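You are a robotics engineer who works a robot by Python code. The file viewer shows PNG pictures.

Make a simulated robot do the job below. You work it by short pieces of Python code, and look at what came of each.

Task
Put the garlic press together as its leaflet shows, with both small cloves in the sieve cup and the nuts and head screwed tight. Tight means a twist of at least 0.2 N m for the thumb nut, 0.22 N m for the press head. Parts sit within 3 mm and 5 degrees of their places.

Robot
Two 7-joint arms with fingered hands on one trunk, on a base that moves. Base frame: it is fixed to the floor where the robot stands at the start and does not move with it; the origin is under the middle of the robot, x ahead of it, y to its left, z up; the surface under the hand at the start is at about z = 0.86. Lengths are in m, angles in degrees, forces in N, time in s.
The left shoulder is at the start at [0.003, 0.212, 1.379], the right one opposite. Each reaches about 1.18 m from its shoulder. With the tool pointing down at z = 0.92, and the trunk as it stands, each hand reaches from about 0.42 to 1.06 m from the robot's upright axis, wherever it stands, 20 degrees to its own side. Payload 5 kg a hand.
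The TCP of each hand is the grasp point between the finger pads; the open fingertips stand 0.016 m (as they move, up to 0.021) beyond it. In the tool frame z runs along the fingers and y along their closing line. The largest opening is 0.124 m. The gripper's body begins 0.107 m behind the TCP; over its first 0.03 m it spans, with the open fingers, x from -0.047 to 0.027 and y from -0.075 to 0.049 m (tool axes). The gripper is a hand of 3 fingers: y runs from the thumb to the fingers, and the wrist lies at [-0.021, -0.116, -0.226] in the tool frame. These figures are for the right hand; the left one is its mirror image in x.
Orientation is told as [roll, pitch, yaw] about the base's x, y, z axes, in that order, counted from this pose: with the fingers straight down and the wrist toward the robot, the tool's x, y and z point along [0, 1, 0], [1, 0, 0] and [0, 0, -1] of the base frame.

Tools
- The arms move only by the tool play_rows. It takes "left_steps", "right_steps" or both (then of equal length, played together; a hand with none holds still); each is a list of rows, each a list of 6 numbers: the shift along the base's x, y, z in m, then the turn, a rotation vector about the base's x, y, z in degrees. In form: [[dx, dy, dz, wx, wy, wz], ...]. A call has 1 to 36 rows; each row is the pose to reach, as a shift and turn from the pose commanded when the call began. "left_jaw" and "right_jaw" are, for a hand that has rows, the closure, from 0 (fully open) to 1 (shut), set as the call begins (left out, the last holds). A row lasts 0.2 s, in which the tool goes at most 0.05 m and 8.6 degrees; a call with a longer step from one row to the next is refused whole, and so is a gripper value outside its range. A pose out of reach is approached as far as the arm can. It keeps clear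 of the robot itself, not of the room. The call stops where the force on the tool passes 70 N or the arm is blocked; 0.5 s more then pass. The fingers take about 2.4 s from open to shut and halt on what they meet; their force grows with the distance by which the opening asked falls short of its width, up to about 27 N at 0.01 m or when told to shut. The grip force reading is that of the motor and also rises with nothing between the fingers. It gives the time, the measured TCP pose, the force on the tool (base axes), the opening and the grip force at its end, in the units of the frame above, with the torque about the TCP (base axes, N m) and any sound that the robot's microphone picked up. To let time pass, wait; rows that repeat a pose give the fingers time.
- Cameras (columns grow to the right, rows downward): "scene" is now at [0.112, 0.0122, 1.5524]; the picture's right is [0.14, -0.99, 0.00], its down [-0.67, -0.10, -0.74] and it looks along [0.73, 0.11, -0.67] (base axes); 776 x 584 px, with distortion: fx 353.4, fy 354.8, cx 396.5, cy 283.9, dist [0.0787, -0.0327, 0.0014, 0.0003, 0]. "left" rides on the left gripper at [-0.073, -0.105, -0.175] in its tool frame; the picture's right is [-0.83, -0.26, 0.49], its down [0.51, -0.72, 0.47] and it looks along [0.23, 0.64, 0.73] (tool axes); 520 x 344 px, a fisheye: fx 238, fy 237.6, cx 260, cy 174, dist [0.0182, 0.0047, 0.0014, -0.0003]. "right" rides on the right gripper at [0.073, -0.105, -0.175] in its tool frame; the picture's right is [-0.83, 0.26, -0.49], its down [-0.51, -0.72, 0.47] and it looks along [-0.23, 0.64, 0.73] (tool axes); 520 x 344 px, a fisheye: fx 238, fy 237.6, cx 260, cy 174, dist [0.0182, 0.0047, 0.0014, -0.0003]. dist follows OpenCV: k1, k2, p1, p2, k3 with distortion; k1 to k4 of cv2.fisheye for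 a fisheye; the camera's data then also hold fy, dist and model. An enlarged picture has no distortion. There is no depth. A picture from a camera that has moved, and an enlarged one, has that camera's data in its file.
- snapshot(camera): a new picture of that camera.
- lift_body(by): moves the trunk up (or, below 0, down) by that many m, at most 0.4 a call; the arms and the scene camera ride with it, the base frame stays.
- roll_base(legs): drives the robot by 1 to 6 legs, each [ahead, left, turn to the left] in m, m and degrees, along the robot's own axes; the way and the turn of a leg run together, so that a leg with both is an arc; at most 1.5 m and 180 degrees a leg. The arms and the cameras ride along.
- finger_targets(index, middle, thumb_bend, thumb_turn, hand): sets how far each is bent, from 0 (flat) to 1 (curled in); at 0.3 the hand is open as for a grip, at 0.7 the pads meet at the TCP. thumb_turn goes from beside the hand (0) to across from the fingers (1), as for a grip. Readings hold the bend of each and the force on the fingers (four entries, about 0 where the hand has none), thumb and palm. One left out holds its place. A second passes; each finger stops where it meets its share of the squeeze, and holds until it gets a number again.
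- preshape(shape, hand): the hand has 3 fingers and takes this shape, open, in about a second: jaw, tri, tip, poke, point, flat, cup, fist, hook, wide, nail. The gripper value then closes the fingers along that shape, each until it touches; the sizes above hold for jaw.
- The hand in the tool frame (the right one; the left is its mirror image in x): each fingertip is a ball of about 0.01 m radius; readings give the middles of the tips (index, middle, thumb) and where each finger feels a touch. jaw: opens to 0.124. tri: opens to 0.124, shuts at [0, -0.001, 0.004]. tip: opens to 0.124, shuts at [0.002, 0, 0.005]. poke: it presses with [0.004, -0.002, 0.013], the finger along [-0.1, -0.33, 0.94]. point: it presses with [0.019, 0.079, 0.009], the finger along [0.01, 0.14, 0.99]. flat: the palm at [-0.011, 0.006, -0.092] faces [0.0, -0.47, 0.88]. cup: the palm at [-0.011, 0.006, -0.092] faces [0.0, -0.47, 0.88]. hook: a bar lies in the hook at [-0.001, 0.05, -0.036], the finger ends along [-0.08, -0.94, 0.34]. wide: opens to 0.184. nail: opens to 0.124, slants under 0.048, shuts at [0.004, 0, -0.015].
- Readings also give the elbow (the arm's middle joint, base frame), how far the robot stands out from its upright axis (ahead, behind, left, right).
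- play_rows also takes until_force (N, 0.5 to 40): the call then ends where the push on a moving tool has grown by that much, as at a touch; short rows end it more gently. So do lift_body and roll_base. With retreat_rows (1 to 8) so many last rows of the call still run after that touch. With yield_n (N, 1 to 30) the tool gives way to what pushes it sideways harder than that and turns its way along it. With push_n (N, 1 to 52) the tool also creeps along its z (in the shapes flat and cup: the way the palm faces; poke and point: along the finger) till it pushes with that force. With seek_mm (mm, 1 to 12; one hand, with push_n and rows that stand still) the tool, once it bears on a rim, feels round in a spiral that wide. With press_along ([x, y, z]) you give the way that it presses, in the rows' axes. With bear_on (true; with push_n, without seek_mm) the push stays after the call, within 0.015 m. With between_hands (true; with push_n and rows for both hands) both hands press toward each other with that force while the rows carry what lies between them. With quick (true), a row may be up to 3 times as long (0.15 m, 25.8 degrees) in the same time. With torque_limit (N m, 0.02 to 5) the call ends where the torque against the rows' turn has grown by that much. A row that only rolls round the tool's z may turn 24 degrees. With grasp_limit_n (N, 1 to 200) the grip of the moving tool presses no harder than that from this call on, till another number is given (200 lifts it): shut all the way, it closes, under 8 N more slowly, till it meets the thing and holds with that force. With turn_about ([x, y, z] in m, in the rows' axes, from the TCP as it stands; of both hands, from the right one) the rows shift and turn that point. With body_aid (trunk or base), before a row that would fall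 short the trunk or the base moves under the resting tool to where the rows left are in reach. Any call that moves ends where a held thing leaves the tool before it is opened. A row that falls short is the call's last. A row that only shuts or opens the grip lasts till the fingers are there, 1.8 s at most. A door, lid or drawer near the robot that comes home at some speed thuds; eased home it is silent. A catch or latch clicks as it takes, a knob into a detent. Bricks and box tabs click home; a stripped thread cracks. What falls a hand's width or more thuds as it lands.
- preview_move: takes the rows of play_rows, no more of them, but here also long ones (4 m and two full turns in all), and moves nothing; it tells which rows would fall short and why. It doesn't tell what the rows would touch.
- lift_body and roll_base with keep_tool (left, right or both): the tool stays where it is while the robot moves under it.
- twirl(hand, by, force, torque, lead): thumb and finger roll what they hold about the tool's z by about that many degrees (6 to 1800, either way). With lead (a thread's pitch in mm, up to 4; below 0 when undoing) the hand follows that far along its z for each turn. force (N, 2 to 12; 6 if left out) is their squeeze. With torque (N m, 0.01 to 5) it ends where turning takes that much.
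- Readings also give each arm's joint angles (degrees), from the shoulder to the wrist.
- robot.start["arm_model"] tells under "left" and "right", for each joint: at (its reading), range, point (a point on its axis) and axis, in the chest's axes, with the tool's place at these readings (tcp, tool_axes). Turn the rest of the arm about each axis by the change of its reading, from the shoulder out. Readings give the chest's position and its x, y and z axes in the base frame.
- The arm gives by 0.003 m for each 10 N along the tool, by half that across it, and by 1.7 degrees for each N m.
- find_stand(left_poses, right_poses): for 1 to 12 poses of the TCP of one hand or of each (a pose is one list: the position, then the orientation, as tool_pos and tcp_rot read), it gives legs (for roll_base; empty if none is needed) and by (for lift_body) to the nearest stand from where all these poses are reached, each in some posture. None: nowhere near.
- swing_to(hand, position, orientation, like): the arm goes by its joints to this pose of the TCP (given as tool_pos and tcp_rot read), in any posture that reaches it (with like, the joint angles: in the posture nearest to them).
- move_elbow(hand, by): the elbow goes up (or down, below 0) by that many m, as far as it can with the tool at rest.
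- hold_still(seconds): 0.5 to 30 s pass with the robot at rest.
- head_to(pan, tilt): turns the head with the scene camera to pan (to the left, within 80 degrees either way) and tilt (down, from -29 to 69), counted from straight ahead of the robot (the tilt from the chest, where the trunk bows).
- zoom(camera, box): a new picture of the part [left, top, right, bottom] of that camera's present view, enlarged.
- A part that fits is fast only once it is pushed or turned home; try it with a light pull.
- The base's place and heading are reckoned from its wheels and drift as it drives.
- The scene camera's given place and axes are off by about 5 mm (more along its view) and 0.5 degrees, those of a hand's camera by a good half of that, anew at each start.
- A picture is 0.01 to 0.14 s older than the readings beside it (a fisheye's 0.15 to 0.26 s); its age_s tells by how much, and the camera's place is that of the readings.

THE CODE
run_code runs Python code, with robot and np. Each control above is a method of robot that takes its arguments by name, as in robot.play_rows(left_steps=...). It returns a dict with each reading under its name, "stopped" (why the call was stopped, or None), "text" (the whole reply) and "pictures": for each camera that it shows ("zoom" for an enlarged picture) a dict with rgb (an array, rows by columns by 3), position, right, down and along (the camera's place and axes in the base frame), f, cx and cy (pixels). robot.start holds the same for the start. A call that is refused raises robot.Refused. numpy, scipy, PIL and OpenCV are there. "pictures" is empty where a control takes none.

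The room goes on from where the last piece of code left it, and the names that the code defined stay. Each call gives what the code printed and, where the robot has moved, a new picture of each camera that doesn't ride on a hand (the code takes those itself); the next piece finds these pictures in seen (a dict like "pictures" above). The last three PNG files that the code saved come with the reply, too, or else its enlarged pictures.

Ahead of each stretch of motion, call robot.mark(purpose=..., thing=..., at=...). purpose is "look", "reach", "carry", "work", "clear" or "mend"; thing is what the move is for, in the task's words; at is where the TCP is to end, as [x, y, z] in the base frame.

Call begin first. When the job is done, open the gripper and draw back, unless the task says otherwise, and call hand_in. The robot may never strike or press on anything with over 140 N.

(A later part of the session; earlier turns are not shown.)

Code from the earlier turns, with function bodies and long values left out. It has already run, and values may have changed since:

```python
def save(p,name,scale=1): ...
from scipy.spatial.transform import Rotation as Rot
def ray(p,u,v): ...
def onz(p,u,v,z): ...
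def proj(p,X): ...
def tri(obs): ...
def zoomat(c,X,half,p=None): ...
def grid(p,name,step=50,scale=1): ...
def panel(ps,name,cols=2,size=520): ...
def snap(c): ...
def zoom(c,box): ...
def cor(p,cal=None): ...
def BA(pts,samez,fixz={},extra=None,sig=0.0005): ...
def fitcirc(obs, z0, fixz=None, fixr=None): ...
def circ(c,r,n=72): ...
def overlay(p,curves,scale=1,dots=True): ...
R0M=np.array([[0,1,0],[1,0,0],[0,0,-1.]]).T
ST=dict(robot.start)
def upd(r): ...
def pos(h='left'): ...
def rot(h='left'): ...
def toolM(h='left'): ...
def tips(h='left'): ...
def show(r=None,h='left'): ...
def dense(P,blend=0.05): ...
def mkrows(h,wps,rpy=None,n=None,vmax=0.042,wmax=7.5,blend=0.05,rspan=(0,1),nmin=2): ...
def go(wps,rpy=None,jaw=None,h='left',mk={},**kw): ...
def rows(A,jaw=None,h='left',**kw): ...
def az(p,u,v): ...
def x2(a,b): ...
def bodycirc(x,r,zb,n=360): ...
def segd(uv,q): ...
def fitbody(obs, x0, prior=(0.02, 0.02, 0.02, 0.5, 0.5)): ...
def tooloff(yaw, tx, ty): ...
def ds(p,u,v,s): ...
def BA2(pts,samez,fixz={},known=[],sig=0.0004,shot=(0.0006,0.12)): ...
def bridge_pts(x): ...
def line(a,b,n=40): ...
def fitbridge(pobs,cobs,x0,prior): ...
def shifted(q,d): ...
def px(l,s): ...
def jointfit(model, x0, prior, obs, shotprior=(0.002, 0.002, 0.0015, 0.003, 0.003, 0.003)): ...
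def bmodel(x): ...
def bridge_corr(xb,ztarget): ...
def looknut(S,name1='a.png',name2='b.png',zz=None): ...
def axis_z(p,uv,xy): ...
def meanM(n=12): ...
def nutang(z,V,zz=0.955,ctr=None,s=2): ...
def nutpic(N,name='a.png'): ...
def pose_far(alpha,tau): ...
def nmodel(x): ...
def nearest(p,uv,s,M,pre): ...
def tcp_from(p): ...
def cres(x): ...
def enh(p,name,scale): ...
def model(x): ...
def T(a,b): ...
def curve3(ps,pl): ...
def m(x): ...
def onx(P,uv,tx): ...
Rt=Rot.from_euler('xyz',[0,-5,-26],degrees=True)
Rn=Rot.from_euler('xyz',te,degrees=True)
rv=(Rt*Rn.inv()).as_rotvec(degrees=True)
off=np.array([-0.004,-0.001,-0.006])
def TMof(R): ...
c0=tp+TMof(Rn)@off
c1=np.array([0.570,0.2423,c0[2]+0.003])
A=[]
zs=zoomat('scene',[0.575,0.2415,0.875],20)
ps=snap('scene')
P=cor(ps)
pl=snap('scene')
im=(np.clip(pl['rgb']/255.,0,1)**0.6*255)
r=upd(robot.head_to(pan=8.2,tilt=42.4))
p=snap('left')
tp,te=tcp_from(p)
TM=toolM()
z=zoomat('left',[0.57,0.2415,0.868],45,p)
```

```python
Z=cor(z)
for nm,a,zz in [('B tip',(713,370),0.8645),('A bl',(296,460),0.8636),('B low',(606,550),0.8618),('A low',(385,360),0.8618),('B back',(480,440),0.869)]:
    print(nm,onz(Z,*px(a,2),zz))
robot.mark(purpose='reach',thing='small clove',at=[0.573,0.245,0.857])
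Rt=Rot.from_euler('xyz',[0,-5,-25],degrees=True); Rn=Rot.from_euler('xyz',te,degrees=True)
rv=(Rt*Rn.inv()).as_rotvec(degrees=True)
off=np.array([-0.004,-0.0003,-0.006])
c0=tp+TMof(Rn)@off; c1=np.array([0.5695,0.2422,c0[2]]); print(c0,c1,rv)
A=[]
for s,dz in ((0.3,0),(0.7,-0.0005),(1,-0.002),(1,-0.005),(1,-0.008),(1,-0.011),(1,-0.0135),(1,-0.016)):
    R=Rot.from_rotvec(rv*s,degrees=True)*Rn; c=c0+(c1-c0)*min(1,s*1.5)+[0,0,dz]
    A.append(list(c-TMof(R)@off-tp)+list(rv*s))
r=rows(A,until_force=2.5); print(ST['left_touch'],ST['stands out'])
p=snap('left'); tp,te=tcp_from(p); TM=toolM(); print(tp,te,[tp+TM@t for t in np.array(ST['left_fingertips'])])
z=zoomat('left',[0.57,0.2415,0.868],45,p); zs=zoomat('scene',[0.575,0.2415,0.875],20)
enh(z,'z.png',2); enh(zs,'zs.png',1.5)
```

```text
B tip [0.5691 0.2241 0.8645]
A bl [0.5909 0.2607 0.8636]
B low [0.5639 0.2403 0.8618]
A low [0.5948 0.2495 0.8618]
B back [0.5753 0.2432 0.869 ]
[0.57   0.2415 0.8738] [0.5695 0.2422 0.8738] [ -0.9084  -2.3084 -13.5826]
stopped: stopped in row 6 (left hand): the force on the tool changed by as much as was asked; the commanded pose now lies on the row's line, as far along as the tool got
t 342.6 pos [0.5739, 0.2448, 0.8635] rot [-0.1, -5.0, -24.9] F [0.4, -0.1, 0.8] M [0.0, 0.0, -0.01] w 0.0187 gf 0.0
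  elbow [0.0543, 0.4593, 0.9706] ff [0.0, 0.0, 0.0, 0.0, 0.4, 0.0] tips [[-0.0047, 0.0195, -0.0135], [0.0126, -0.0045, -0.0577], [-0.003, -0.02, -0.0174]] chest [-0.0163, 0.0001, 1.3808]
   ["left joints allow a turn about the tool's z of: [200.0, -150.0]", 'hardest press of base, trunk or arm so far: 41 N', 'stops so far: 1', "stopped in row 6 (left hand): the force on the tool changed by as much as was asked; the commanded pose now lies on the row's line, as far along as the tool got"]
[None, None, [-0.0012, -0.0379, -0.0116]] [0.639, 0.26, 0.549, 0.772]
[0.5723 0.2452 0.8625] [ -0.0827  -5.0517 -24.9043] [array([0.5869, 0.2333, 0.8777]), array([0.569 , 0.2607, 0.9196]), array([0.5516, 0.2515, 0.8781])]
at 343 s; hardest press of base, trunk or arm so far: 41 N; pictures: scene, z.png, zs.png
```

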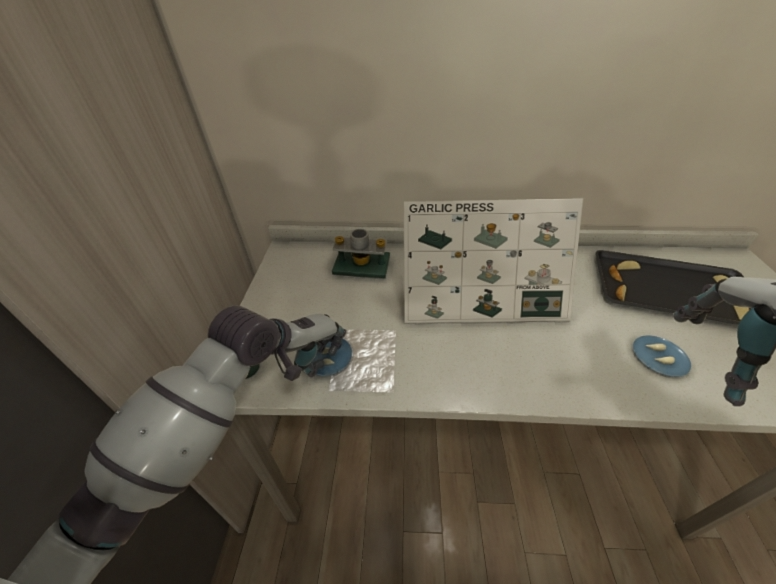

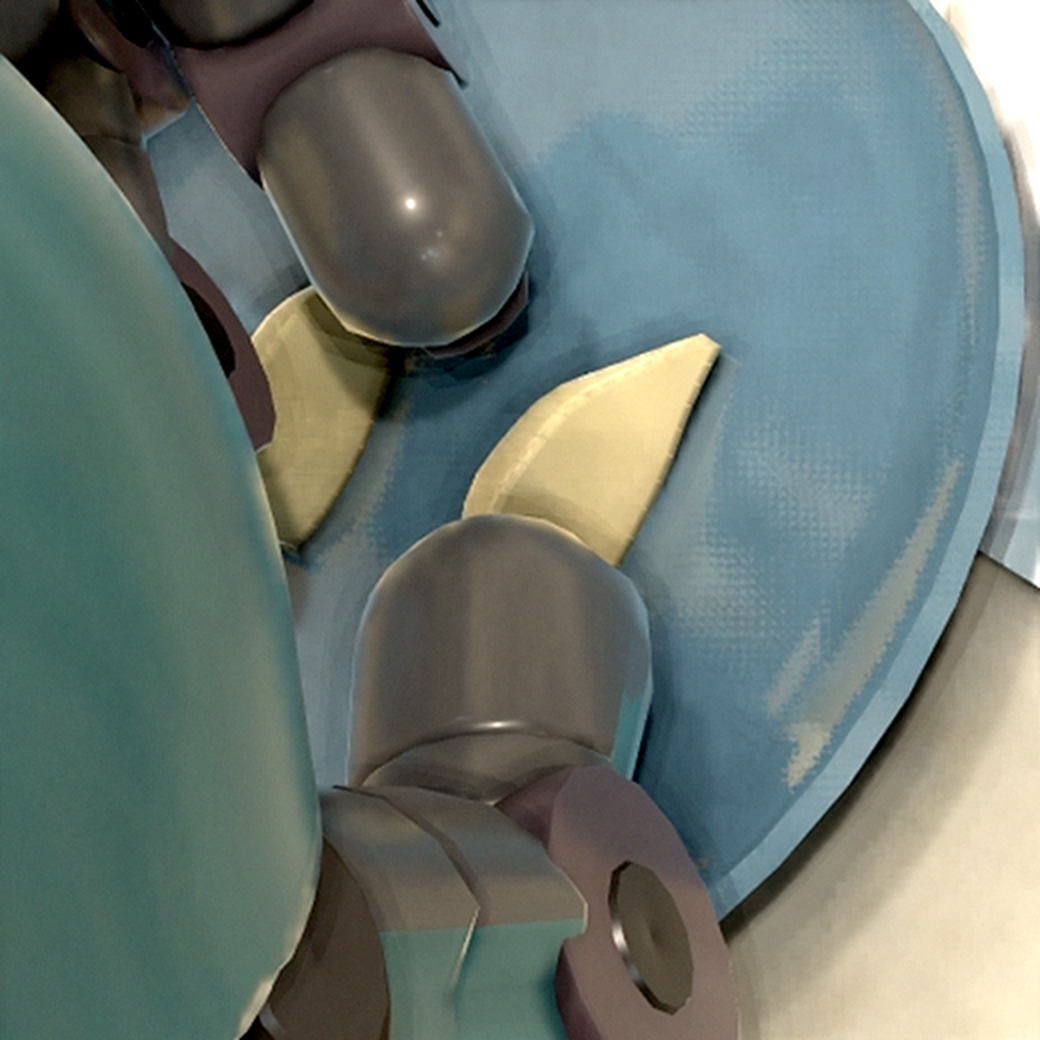

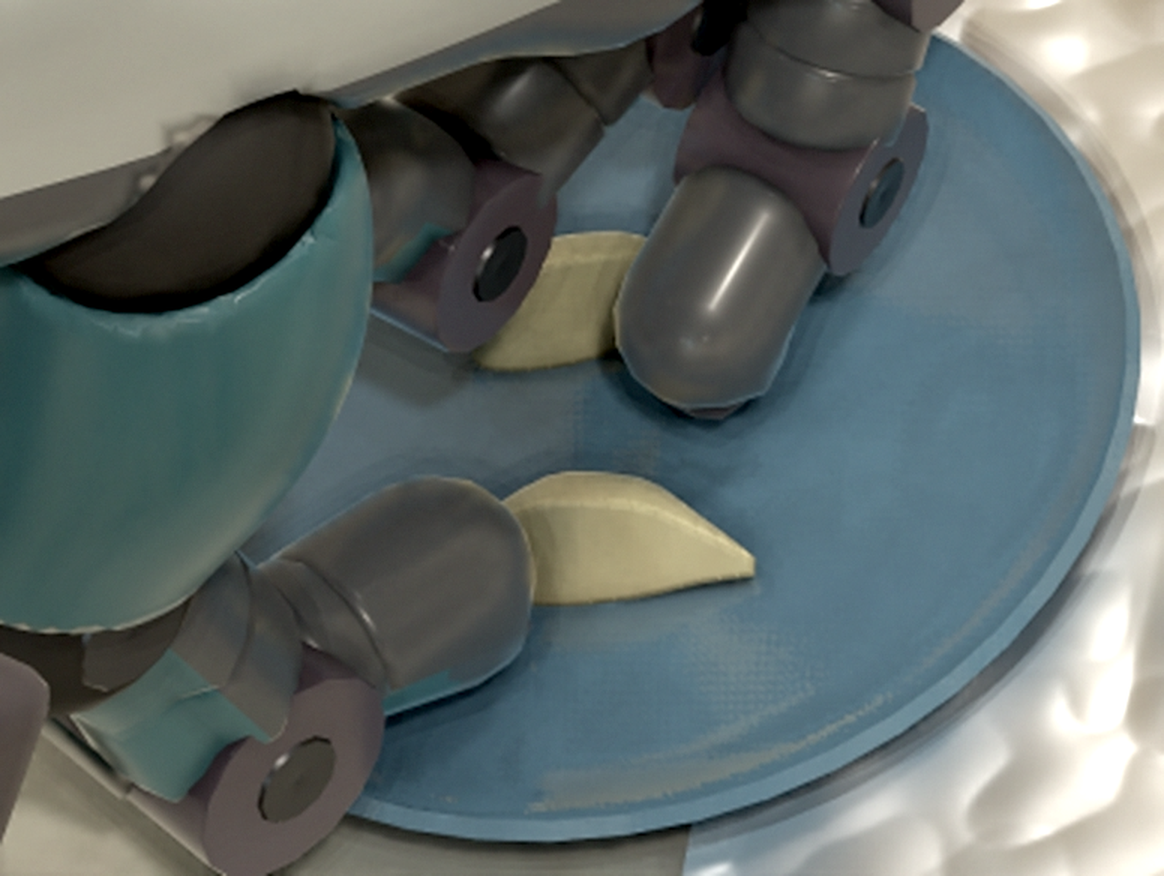

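```python
Z=cor(z)
for zz in (0.8645,0.868): print('B tip',onz(Z,*px((711,343),2),zz))
Rt=Rot.from_euler('xyz',[0,-3,-25],degrees=True); Rn=Rot.from_euler('xyz',te,degrees=True)
rv=(Rt*Rn.inv()).as_rotvec(degrees=True); u=np.array([0.906,-0.423,0])
c0=tp+TMof(Rn)@off
A=[]
for s,dz in ((0.35,0),(0.7,-0.0005),(1,-0.002),(1,-0.004),(1,-0.006),(1,-0.008),(1,-0.010)):
    R=Rot.from_rotvec(rv*s,degrees=True)*Rn; c=c0+0.007*u*s+[0,0,dz]
    A.append(list(c-TMof(R)@off-tp)+list(rv*s))
r=rows(A,jaw=0.89,until_force=3); print(ST['left_touch'],ST['stands out'])
p=snap('left'); tp,te=tcp_from(p); TM=toolM(); print(tp,te,[tp+TM@t for t in np.array(ST['left_fingertips'])])
z=zoomat('left',[0.573,0.24,0.868],45,p); zs=zoomat('scene',[0.575,0.2415,0.875],20)
enh(z,'z.png',2); enh(zs,'zs.png',1.5)
```

```text
B tip [0.5684 0.2233 0.8645]
B tip [0.5655 0.2234 0.868 ]
stopped: stopped in row 6 (left hand): the force on the tool changed by as much as was asked; the commanded pose now lies on the row's line, as far along as the tool got
t 344.3 pos [0.5801, 0.2415, 0.8611] rot [0.1, -3.0, -24.9] F [0.7, 0.9, 1.1] M [0.03, 0.1, 0.01] w 0.014 gf 0.1
  elbow [0.07, 0.4566, 0.9717] ff [0.0, 0.1, 0.0, 0.0, 1.7, 0.0] tips [[-0.0054, 0.0166, -0.014], [0.0124, -0.0049, -0.0575], [-0.0038, -0.0185, -0.0159]] chest [-0.0164, 0.0, 1.3808]
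   ["left joints allow a turn about the tool's z of: [200.0, -150.0]", 'hardest press of base, trunk or arm so far: 41 N', 'stops so far: 1', "stopped in row 6 (left hand): the force on the tool changed by as much as was asked; the commanded pose now lies on the row's line, as far along as the tool got"]
[None, None, [0.0001, -0.047, -0.0125]] [0.644, 0.26, 0.545, 0.772]
[0.5777 0.2418 0.8609] [  0.0153  -3.0775 -24.7832] [array([0.5898, 0.2302, 0.8757]), array([0.5758, 0.2562, 0.9181]), array([0.5586, 0.2464, 0.8758])]
at 344 s; hardest press of base, trunk or arm so far: 41 N; pictures: scene, z.png, zs.png
```

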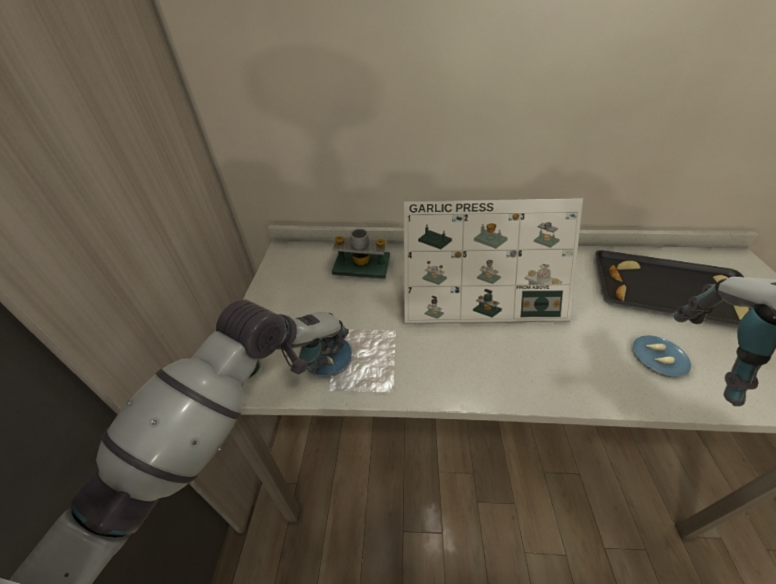

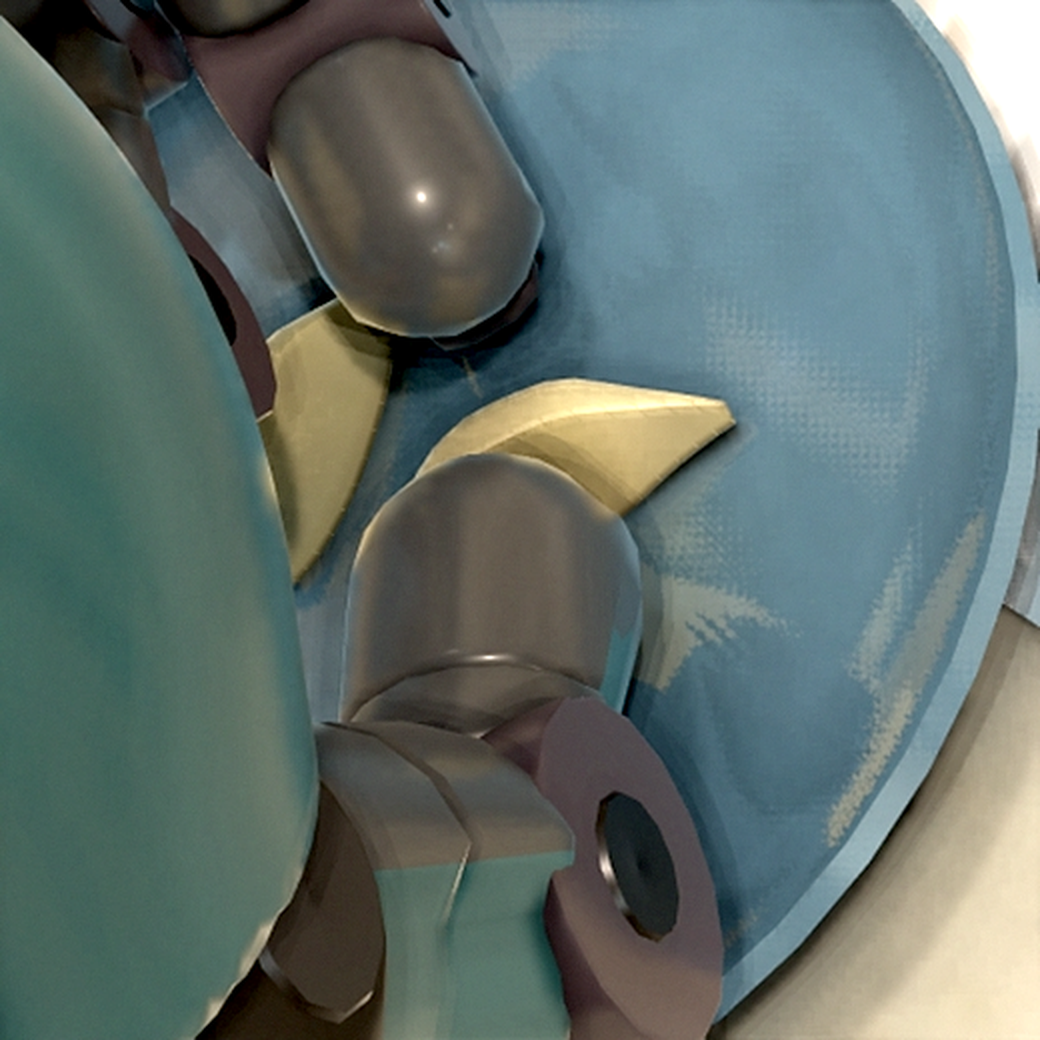

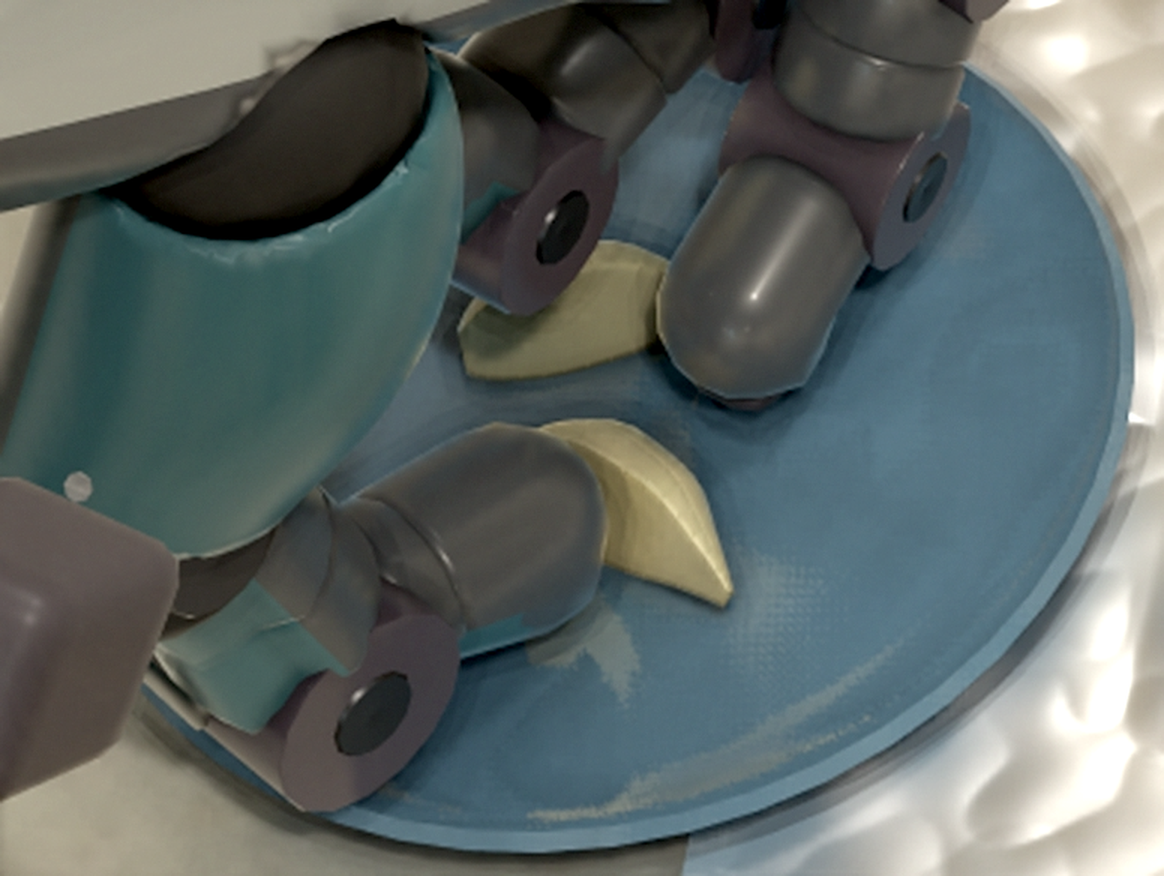

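```python
Rt=Rot.from_euler('xyz',[0,0.5,-25],degrees=True); Rn=Rot.from_euler('xyz',te,degrees=True)
rv=(Rt*Rn.inv()).as_rotvec(degrees=True); kk=np.array([0,-0.047,-0.0125]); c0=tp+TMof(Rn)@kk
A=[]
for s in (0.35,0.7,1):
    R=Rot.from_rotvec(rv*s,degrees=True)*Rn
    A.append(list(c0+0.001*s*u-TMof(R)@kk-tp)+list(rv*s))
r=rows(A,until_force=2.5); print(ST['left_touch'])
p=snap('left'); tp,te=tcp_from(p); TM=toolM(); print(tp,te,[tp+TM@t for t in np.array(ST['left_fingertips'])])
r=rows([[0,0,0]]*4,jaw=1.0,grasp_limit_n=5); print(ST['left_touch'])
p=snap('left'); tp,te=tcp_from(p); TM=toolM(); print(tp,te,[tp+TM@t for t in np.array(ST['left_fingertips'])])
z=zoomat('left',[0.573,0.24,0.868],45,p); zs=zoomat('scene',[0.575,0.2415,0.875],20)
enh(z,'z.png',2); enh(zs,'zs.png',1.5)
```

```text
stopped: stopped in row 3 (left hand): the force on the tool changed by as much as was asked; the commanded pose now lies on the row's line, as far along as the tool got
t 345.3 pos [0.5791, 0.2418, 0.8594] rot [0.1, -1.0, -25.4] F [0.6, -0.2, -0.2] M [0.01, -0.02, -0.01] w 0.0148 gf 0.0
  elbow [0.0759, 0.4584, 0.9737] ff [0.1, 0.1, 0.1, 0.0, 0.0, 0.0] tips [[-0.0054, 0.0166, -0.014], [0.0124, -0.0049, -0.0575], [-0.0032, -0.0173, -0.0172]] chest [-0.0166, 0.0002, 1.3808]
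   ["left joints allow a turn about the tool's z of: [200.0, -150.0]", 'hardest press of base, trunk or arm so far: 41 N', 'stops so far: 1', "stopped in row 3 (left hand): the force on the tool changed by as much as was asked; the commanded pose now lies on the row's line, as far along as the tool got"]
[None, None, [0.0001, -0.047, -0.0125]]
[0.5777 0.2433 0.8605] [  0.0604  -1.0038 -25.3177] [array([0.5902, 0.2314, 0.8748]), array([0.5777, 0.2569, 0.9179]), array([0.5604, 0.2479, 0.8774])]
stopped: None
t 347.0 pos [0.5792, 0.2416, 0.8616] rot [0.2, -0.4, -25.2] F [-0.1, 0.1, 1.5] M [-0.02, 0.0, 0.0] w 0.0047 gf 3.2
  elbow [0.0802, 0.4602, 0.9729] ff [3.0, 0.0, 0.1, 0.0, 3.1, 0.1] tips [[-0.0063, 0.0108, -0.0138], [0.013, -0.0041, -0.0655], [-0.0028, -0.0141, -0.0171]] chest [-0.0165, 0.0001, 1.3808]
   ["left joints allow a turn about the tool's z of: [200.0, -150.0]", 'hardest press of base, trunk or arm so far: 41 N', 'stops so far: 1']
[[-0.0033, 0.0038, -0.0079], None, [-0.0019, -0.0059, -0.0069]]
[0.5781 0.2431 0.8608] [  0.2128  -0.3567 -25.2108] [array([0.5851, 0.2328, 0.8747]), array([0.5794, 0.2566, 0.9263]), array([0.564 , 0.2465, 0.8778])]
at 347 s; hardest press of base, trunk or arm so far: 41 N; pictures: scene, z.png, zs.png
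```

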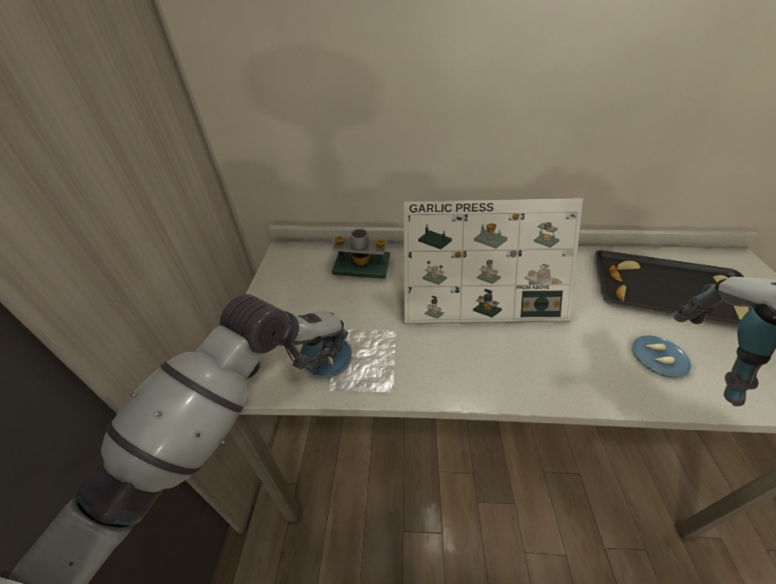

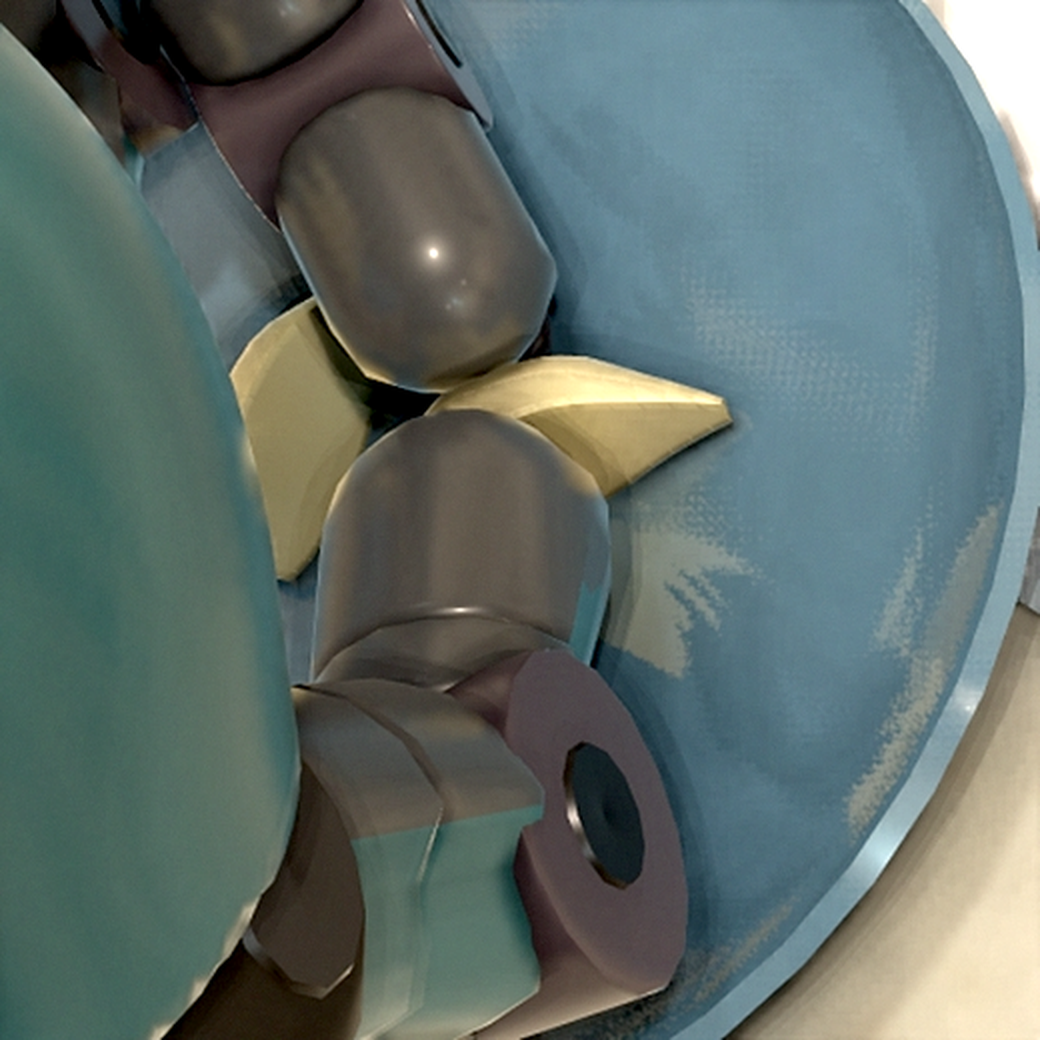

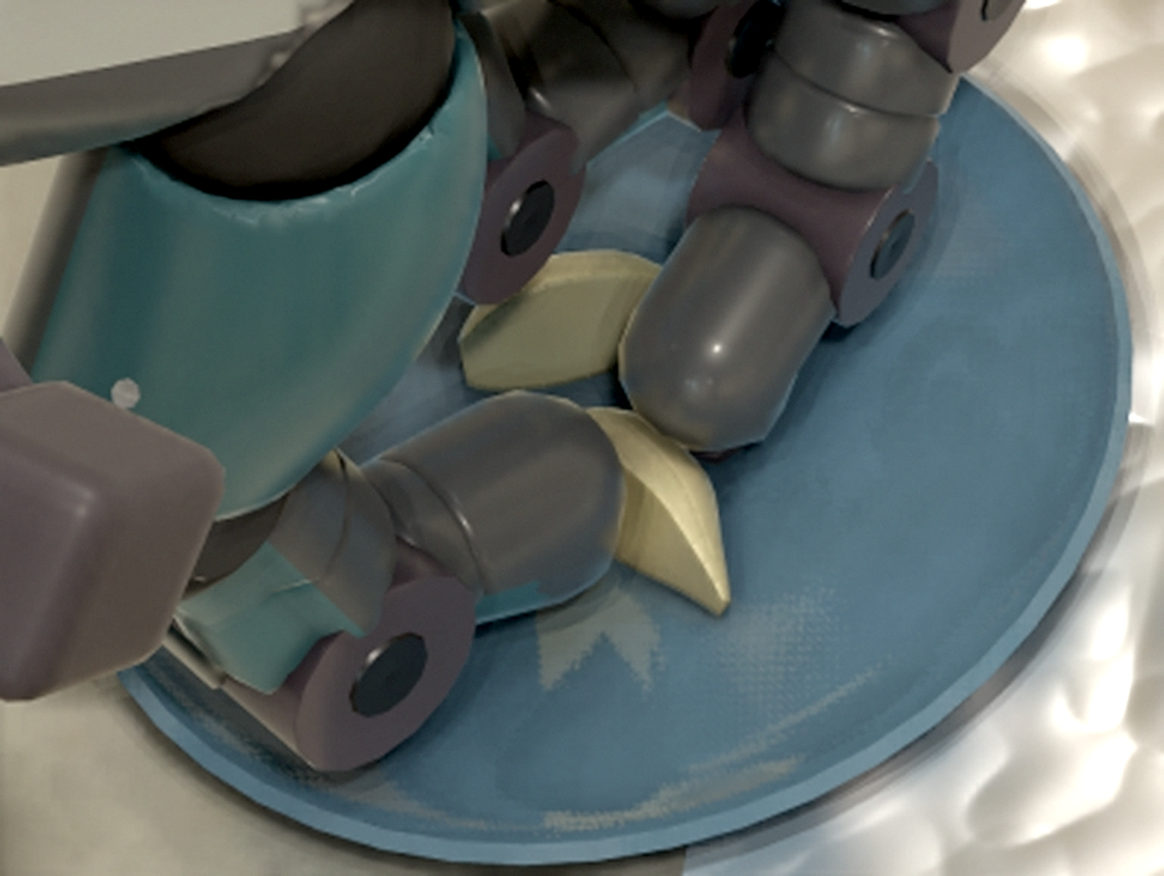

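```python
robot.mark(purpose='carry',thing='small clove',at=[0.925,0.24,0.985])
r=rows([[0,0,d] for d in (0.002,0.007,0.014,0.022,0.028)]); print(ST['left_touch'],ST['stands out'])
p=snap('left'); tp,te=tcp_from(p); TM=toolM(); print(tp,te,[tp+TM@t for t in np.array(ST['left_fingertips'])])
z=zoomat('left',tp+[0,0,0.007],45,p); zs=zoomat('scene',[0.575,0.2415,0.885],20)
enh(z,'z.png',2); enh(zs,'zs.png',1.5)
```

```text
stopped: None
t 348.4 pos [0.5791, 0.242, 0.8885] rot [0.2, -0.4, -25.2] F [0.7, -0.1, 0.3] M [0.02, 0.0, 0.01] w 0.005 gf 3.0
  elbow [0.0896, 0.4647, 0.9777] ff [2.3, 0.1, 0.0, 0.0, 2.1, 0.1] tips [[-0.0063, 0.0108, -0.0138], [0.0126, -0.0044, -0.0655], [-0.0028, -0.0141, -0.0171]] chest [-0.0164, 0.0001, 1.3808]
   ["left joints allow a turn about the tool's z of: [200.0, -140.0]", 'hardest press of base, trunk or arm so far: 41 N', 'stops so far: 1']
[[-0.0031, 0.0037, -0.0075], None, [-0.0026, -0.0058, -0.0072]] [0.641, 0.26, 0.554, 0.772]
[0.5785 0.243  0.8886] [  0.2354  -0.3756 -25.2707] [array([0.5855, 0.2327, 0.9024]), array([0.5794, 0.2562, 0.9541]), array([0.5644, 0.2464, 0.9056])]
at 348 s; hardest press of base, trunk or arm so far: 41 N; pictures: scene, z.png, zs.png
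```

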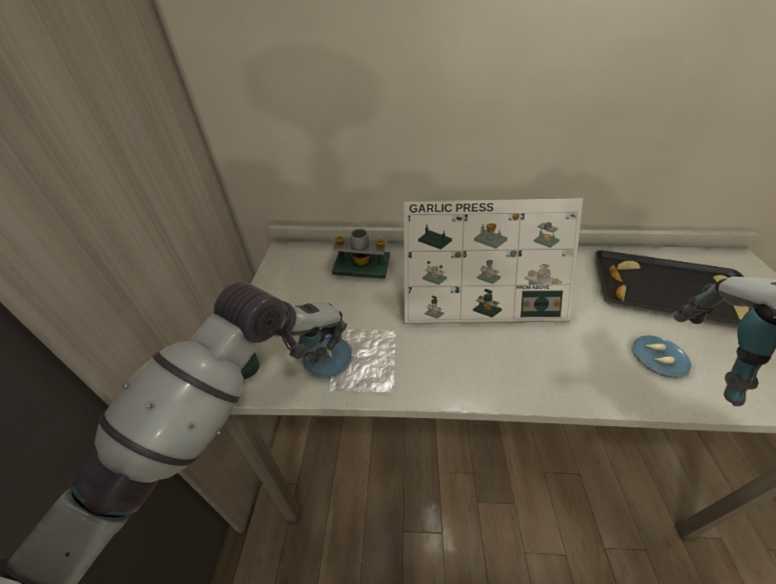

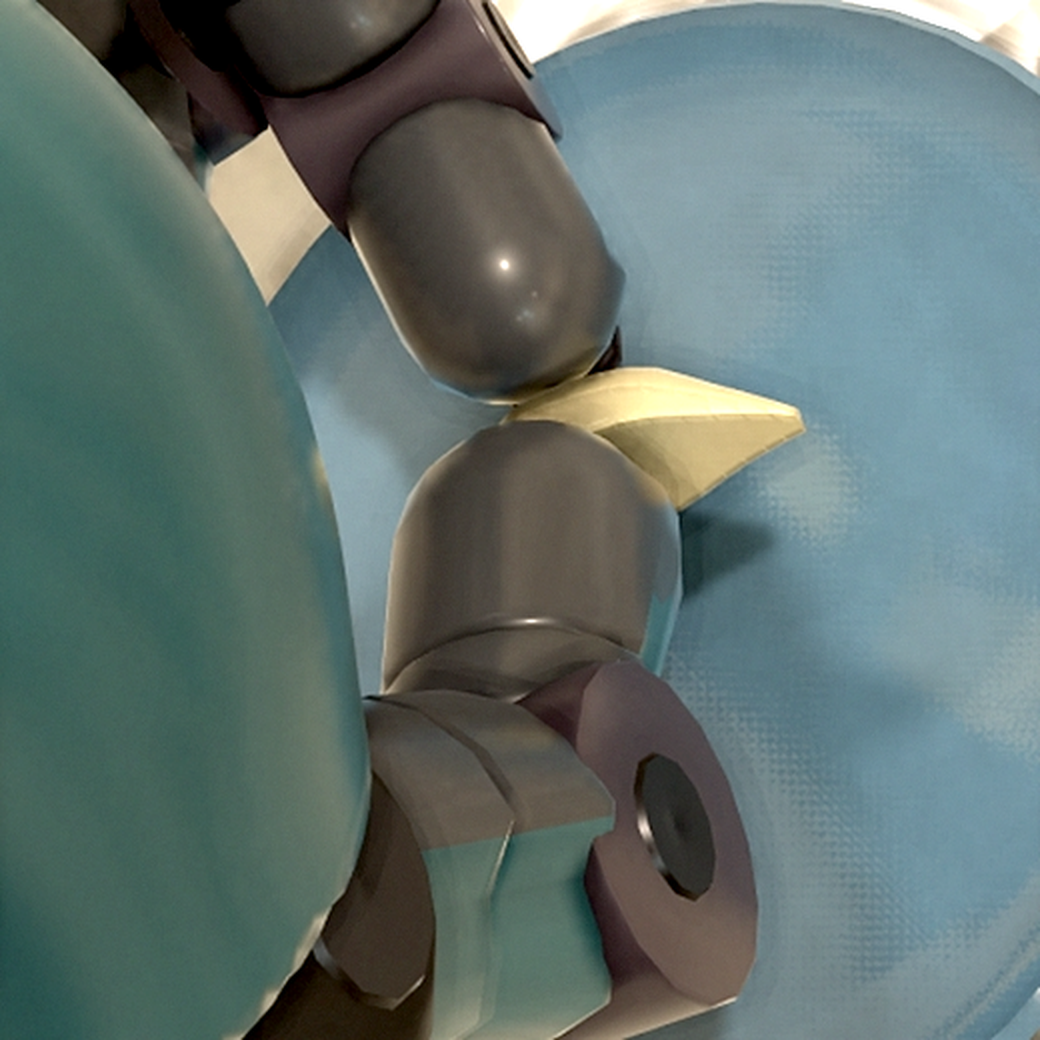

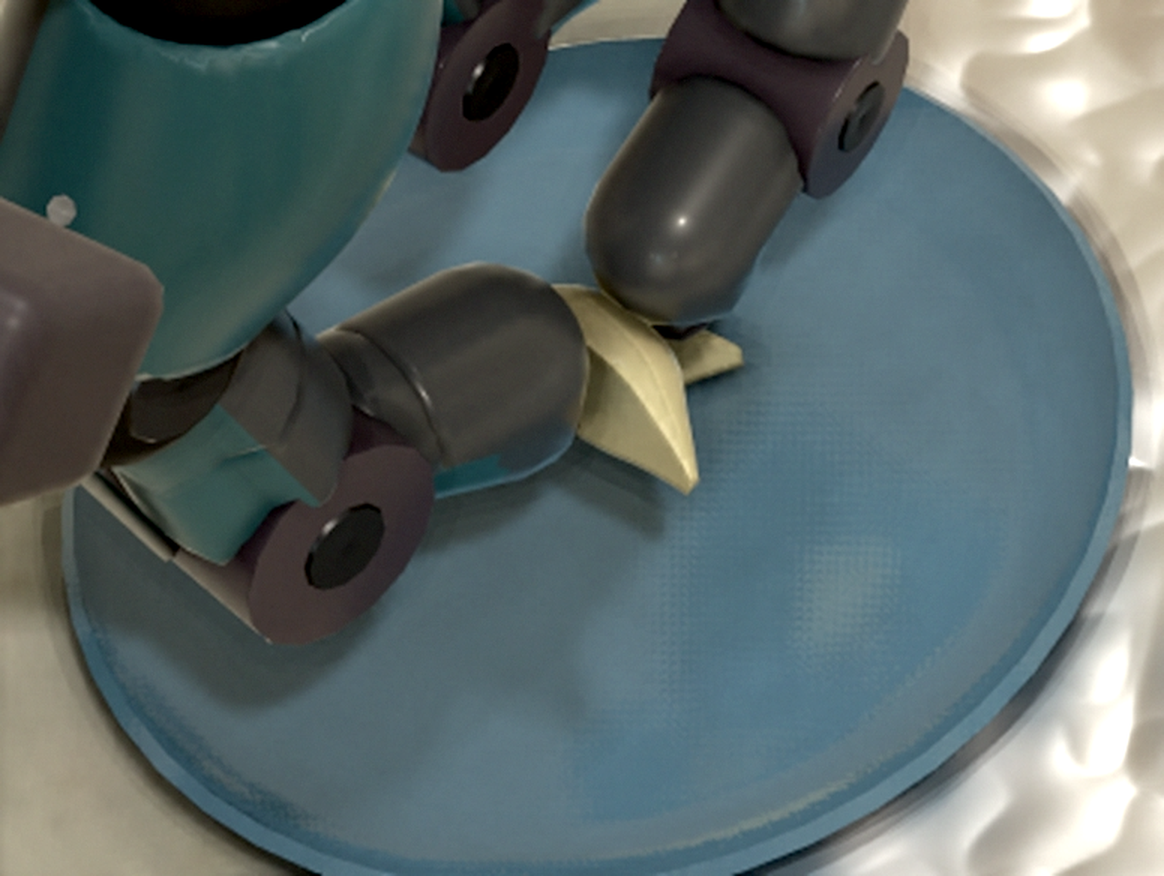

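```python
Z=cor(z)
def ontz(P,uv,tz):
    o,d=ray(P,*uv); ot=TM.T@(o-tp); dt=TM.T@d; return ot+dt*(tz-ot[2])/dt[2]
ctip=ontz(Z,px((802,422),2),-0.0037); clow=ontz(Z,px((680,510),2),-0.001); print(ctip,clow)
cen=np.array([ctip[0]+0.0148,-0.0005,-0.005]); print(cen)
CUP=np.array([0.9238,0.2387,0.9777])
tgt=CUP+[0,0,0.013]-TM@np.array([cen[0],cen[1]+0.004,0]); print(tgt)
r=go([[0.585,0.242,0.93],[0.76,0.243,1.015],[0.88,0.243,1.012],tgt],mk=dict(blend=0.06,vmax=0.036)); print(ST['left_touch'],ST['stands out'])
p=snap('left'); tp,te=tcp_from(p); TM=toolM(); print(tp,te)
z=zoomat('left',CUP,55,p); zs=zoomat('scene',CUP,18)
cl=tp+TM@cen; tipw=tp+TM@ctip
save(overlay(z,[circ(CUP,0.0213),circ(CUP,0.0257),np.array([cl,tipw])],2),'z.png'); save(overlay(zs,[circ(CUP,0.0213),circ(CUP,0.0257),np.array([cl,tipw])],1.5),'zs.png'); print(cl,tipw)
```

```text
[-0.0218 -0.0055 -0.0037] [-0.0087 -0.0055 -0.001 ]
[-0.007  -0.0005 -0.005 ]
[0.9236 0.2465 0.9907]
stopped: None
t 351.7 pos [0.9249, 0.2457, 0.9921] rot [0.1, -0.4, -25.4] F [0.7, 0.1, 0.0] M [0.0, -0.01, -0.01] w 0.0033 gf 4.8
  elbow [0.3917, 0.3475, 1.1342] ff [4.1, 0.0, 0.1, 0.0, 3.8, 0.0] tips [[-0.0063, 0.0108, -0.0138], [0.0128, -0.004, -0.0679], [-0.0041, -0.0129, -0.016]] chest [-0.0158, -0.0005, 1.3803]
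   ["left joints allow a turn about the tool's z of: [40.0, -110.0]", 'hardest press of base, trunk or arm so far: 41 N', 'stops so far: 1']
[[-0.0029, 0.0037, -0.0073], None, [-0.0017, -0.0052, -0.0065]] [0.986, 0.26, 0.43, 0.772]
[0.9243 0.2489 0.991 ] [  0.0669  -0.2688 -25.2955]
[0.9208 0.2428 0.996 ] [0.91   0.2316 0.9946]
at 352 s; hardest press of base, trunk or arm so far: 41 N; pictures: scene, z.png, zs.png
```

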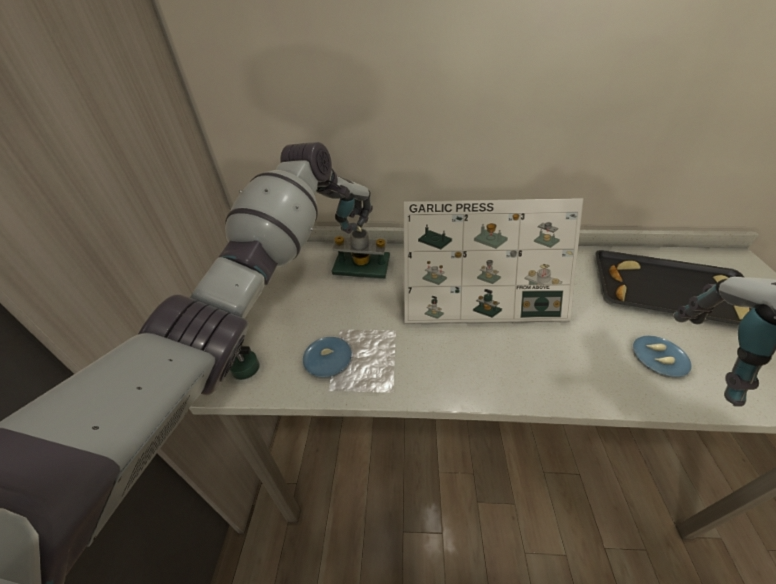

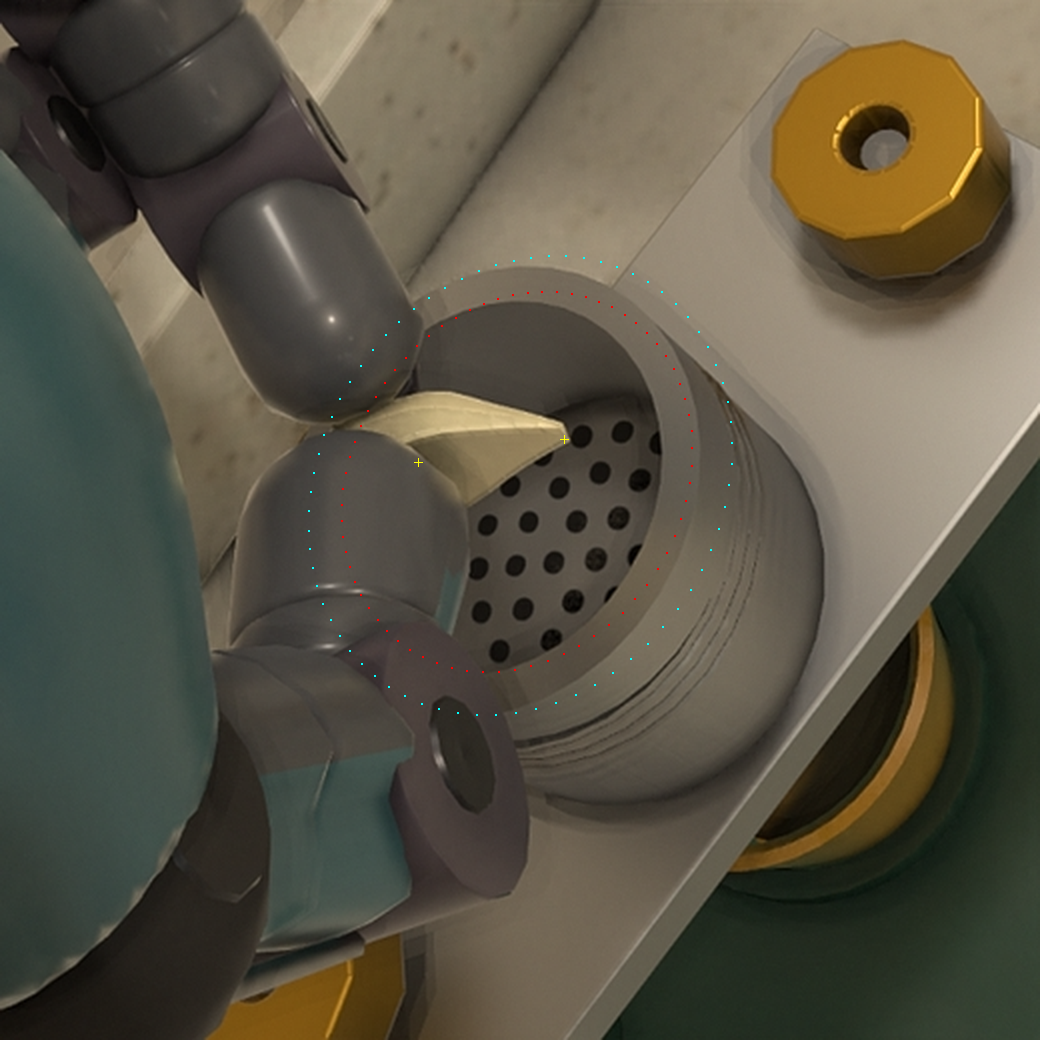

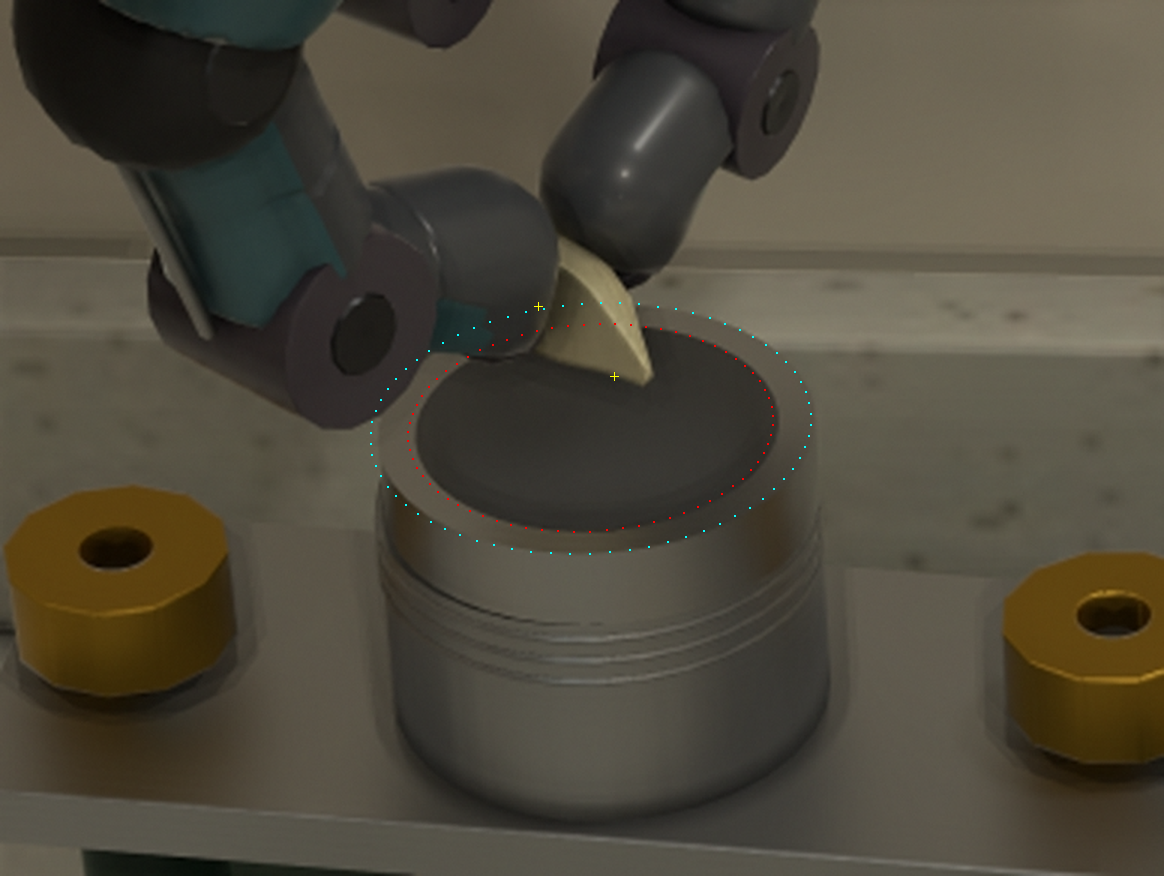

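```python
Z=cor(z)
def m(x): return dict(ri=circ([x[0],x[1],x[2]],0.0213),ro=circ([x[0],x[1],x[2]],0.0257))
x,sh,rms,sd=jointfit(m,[0.9238,0.2387,0.9777],[0.01,0.01,0.001],[(z,'ri',[(425,332),(520,301),(600,325),(650,390),(661,470),(640,560),(580,635),(500,674)],2,0.5),(z,'ro',[(430,290),(520,266),(615,287),(675,350),(699,450),(680,560),(610,655),(520,710)],2,0.5)],shotprior=(1e-5,)*6)
cupx=x; tipw=tp+TM@ontz(Z,px((566,435),2),-0.0037)
print(x,rms,'tip rel',TM.T@(tipw-cupx),'centre rel',TM.T@(cl-cupx))
rel=TM.T@(cl-cupx); d=TM@np.array([0.0005-rel[0],-0.004-rel[1],0]); print(d)
A=[[d[0]*s,d[1]*s,-q] for s,q in ((0.5,0.003),(1,0.007),(1,0.010),(1,0.012))]
r=rows(A,until_force=2); print(ST['left_touch'])
p=snap('left'); tp,te=tcp_from(p); TM=toolM(); print(tp,te)
z=zoomat('left',CUP,55,p); zs=zoomat('scene',CUP,18)
enh(z,'z.png',2); enh(zs,'zs.png',1.5)
```

```text
[0.926  0.2413 0.9775] 0.38196825195050904 tip rel [-0.016  -0.0099 -0.0172] centre rel [-0.0009 -0.0052 -0.0185]
[0.0017 0.0007 0.    ]
stopped: None
t 353.0 pos [0.9262, 0.2485, 0.979] rot [0.1, -0.4, -25.4] F [0.4, -0.3, 0.2] M [0.0, -0.03, 0.0] w 0.0033 gf 4.9
  elbow [0.3944, 0.3479, 1.1317] ff [4.1, 0.0, 0.0, 0.0, 3.7, 0.0] tips [[-0.0063, 0.0108, -0.0138], [0.0128, -0.004, -0.0679], [-0.0041, -0.0129, -0.016]] chest [-0.016, -0.0005, 1.3803]
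   ["left joints allow a turn about the tool's z of: [40.0, -110.0]", 'hardest press of base, trunk or arm so far: 41 N', 'stops so far: 1']
[[-0.0027, 0.0045, -0.0069], None, [-0.0013, -0.0049, -0.0067]]
[0.9259 0.2485 0.978 ] [  0.1577  -0.3888 -25.2465]
at 353 s; hardest press of base, trunk or arm so far: 41 N; pictures: scene, z.png, zs.png
```

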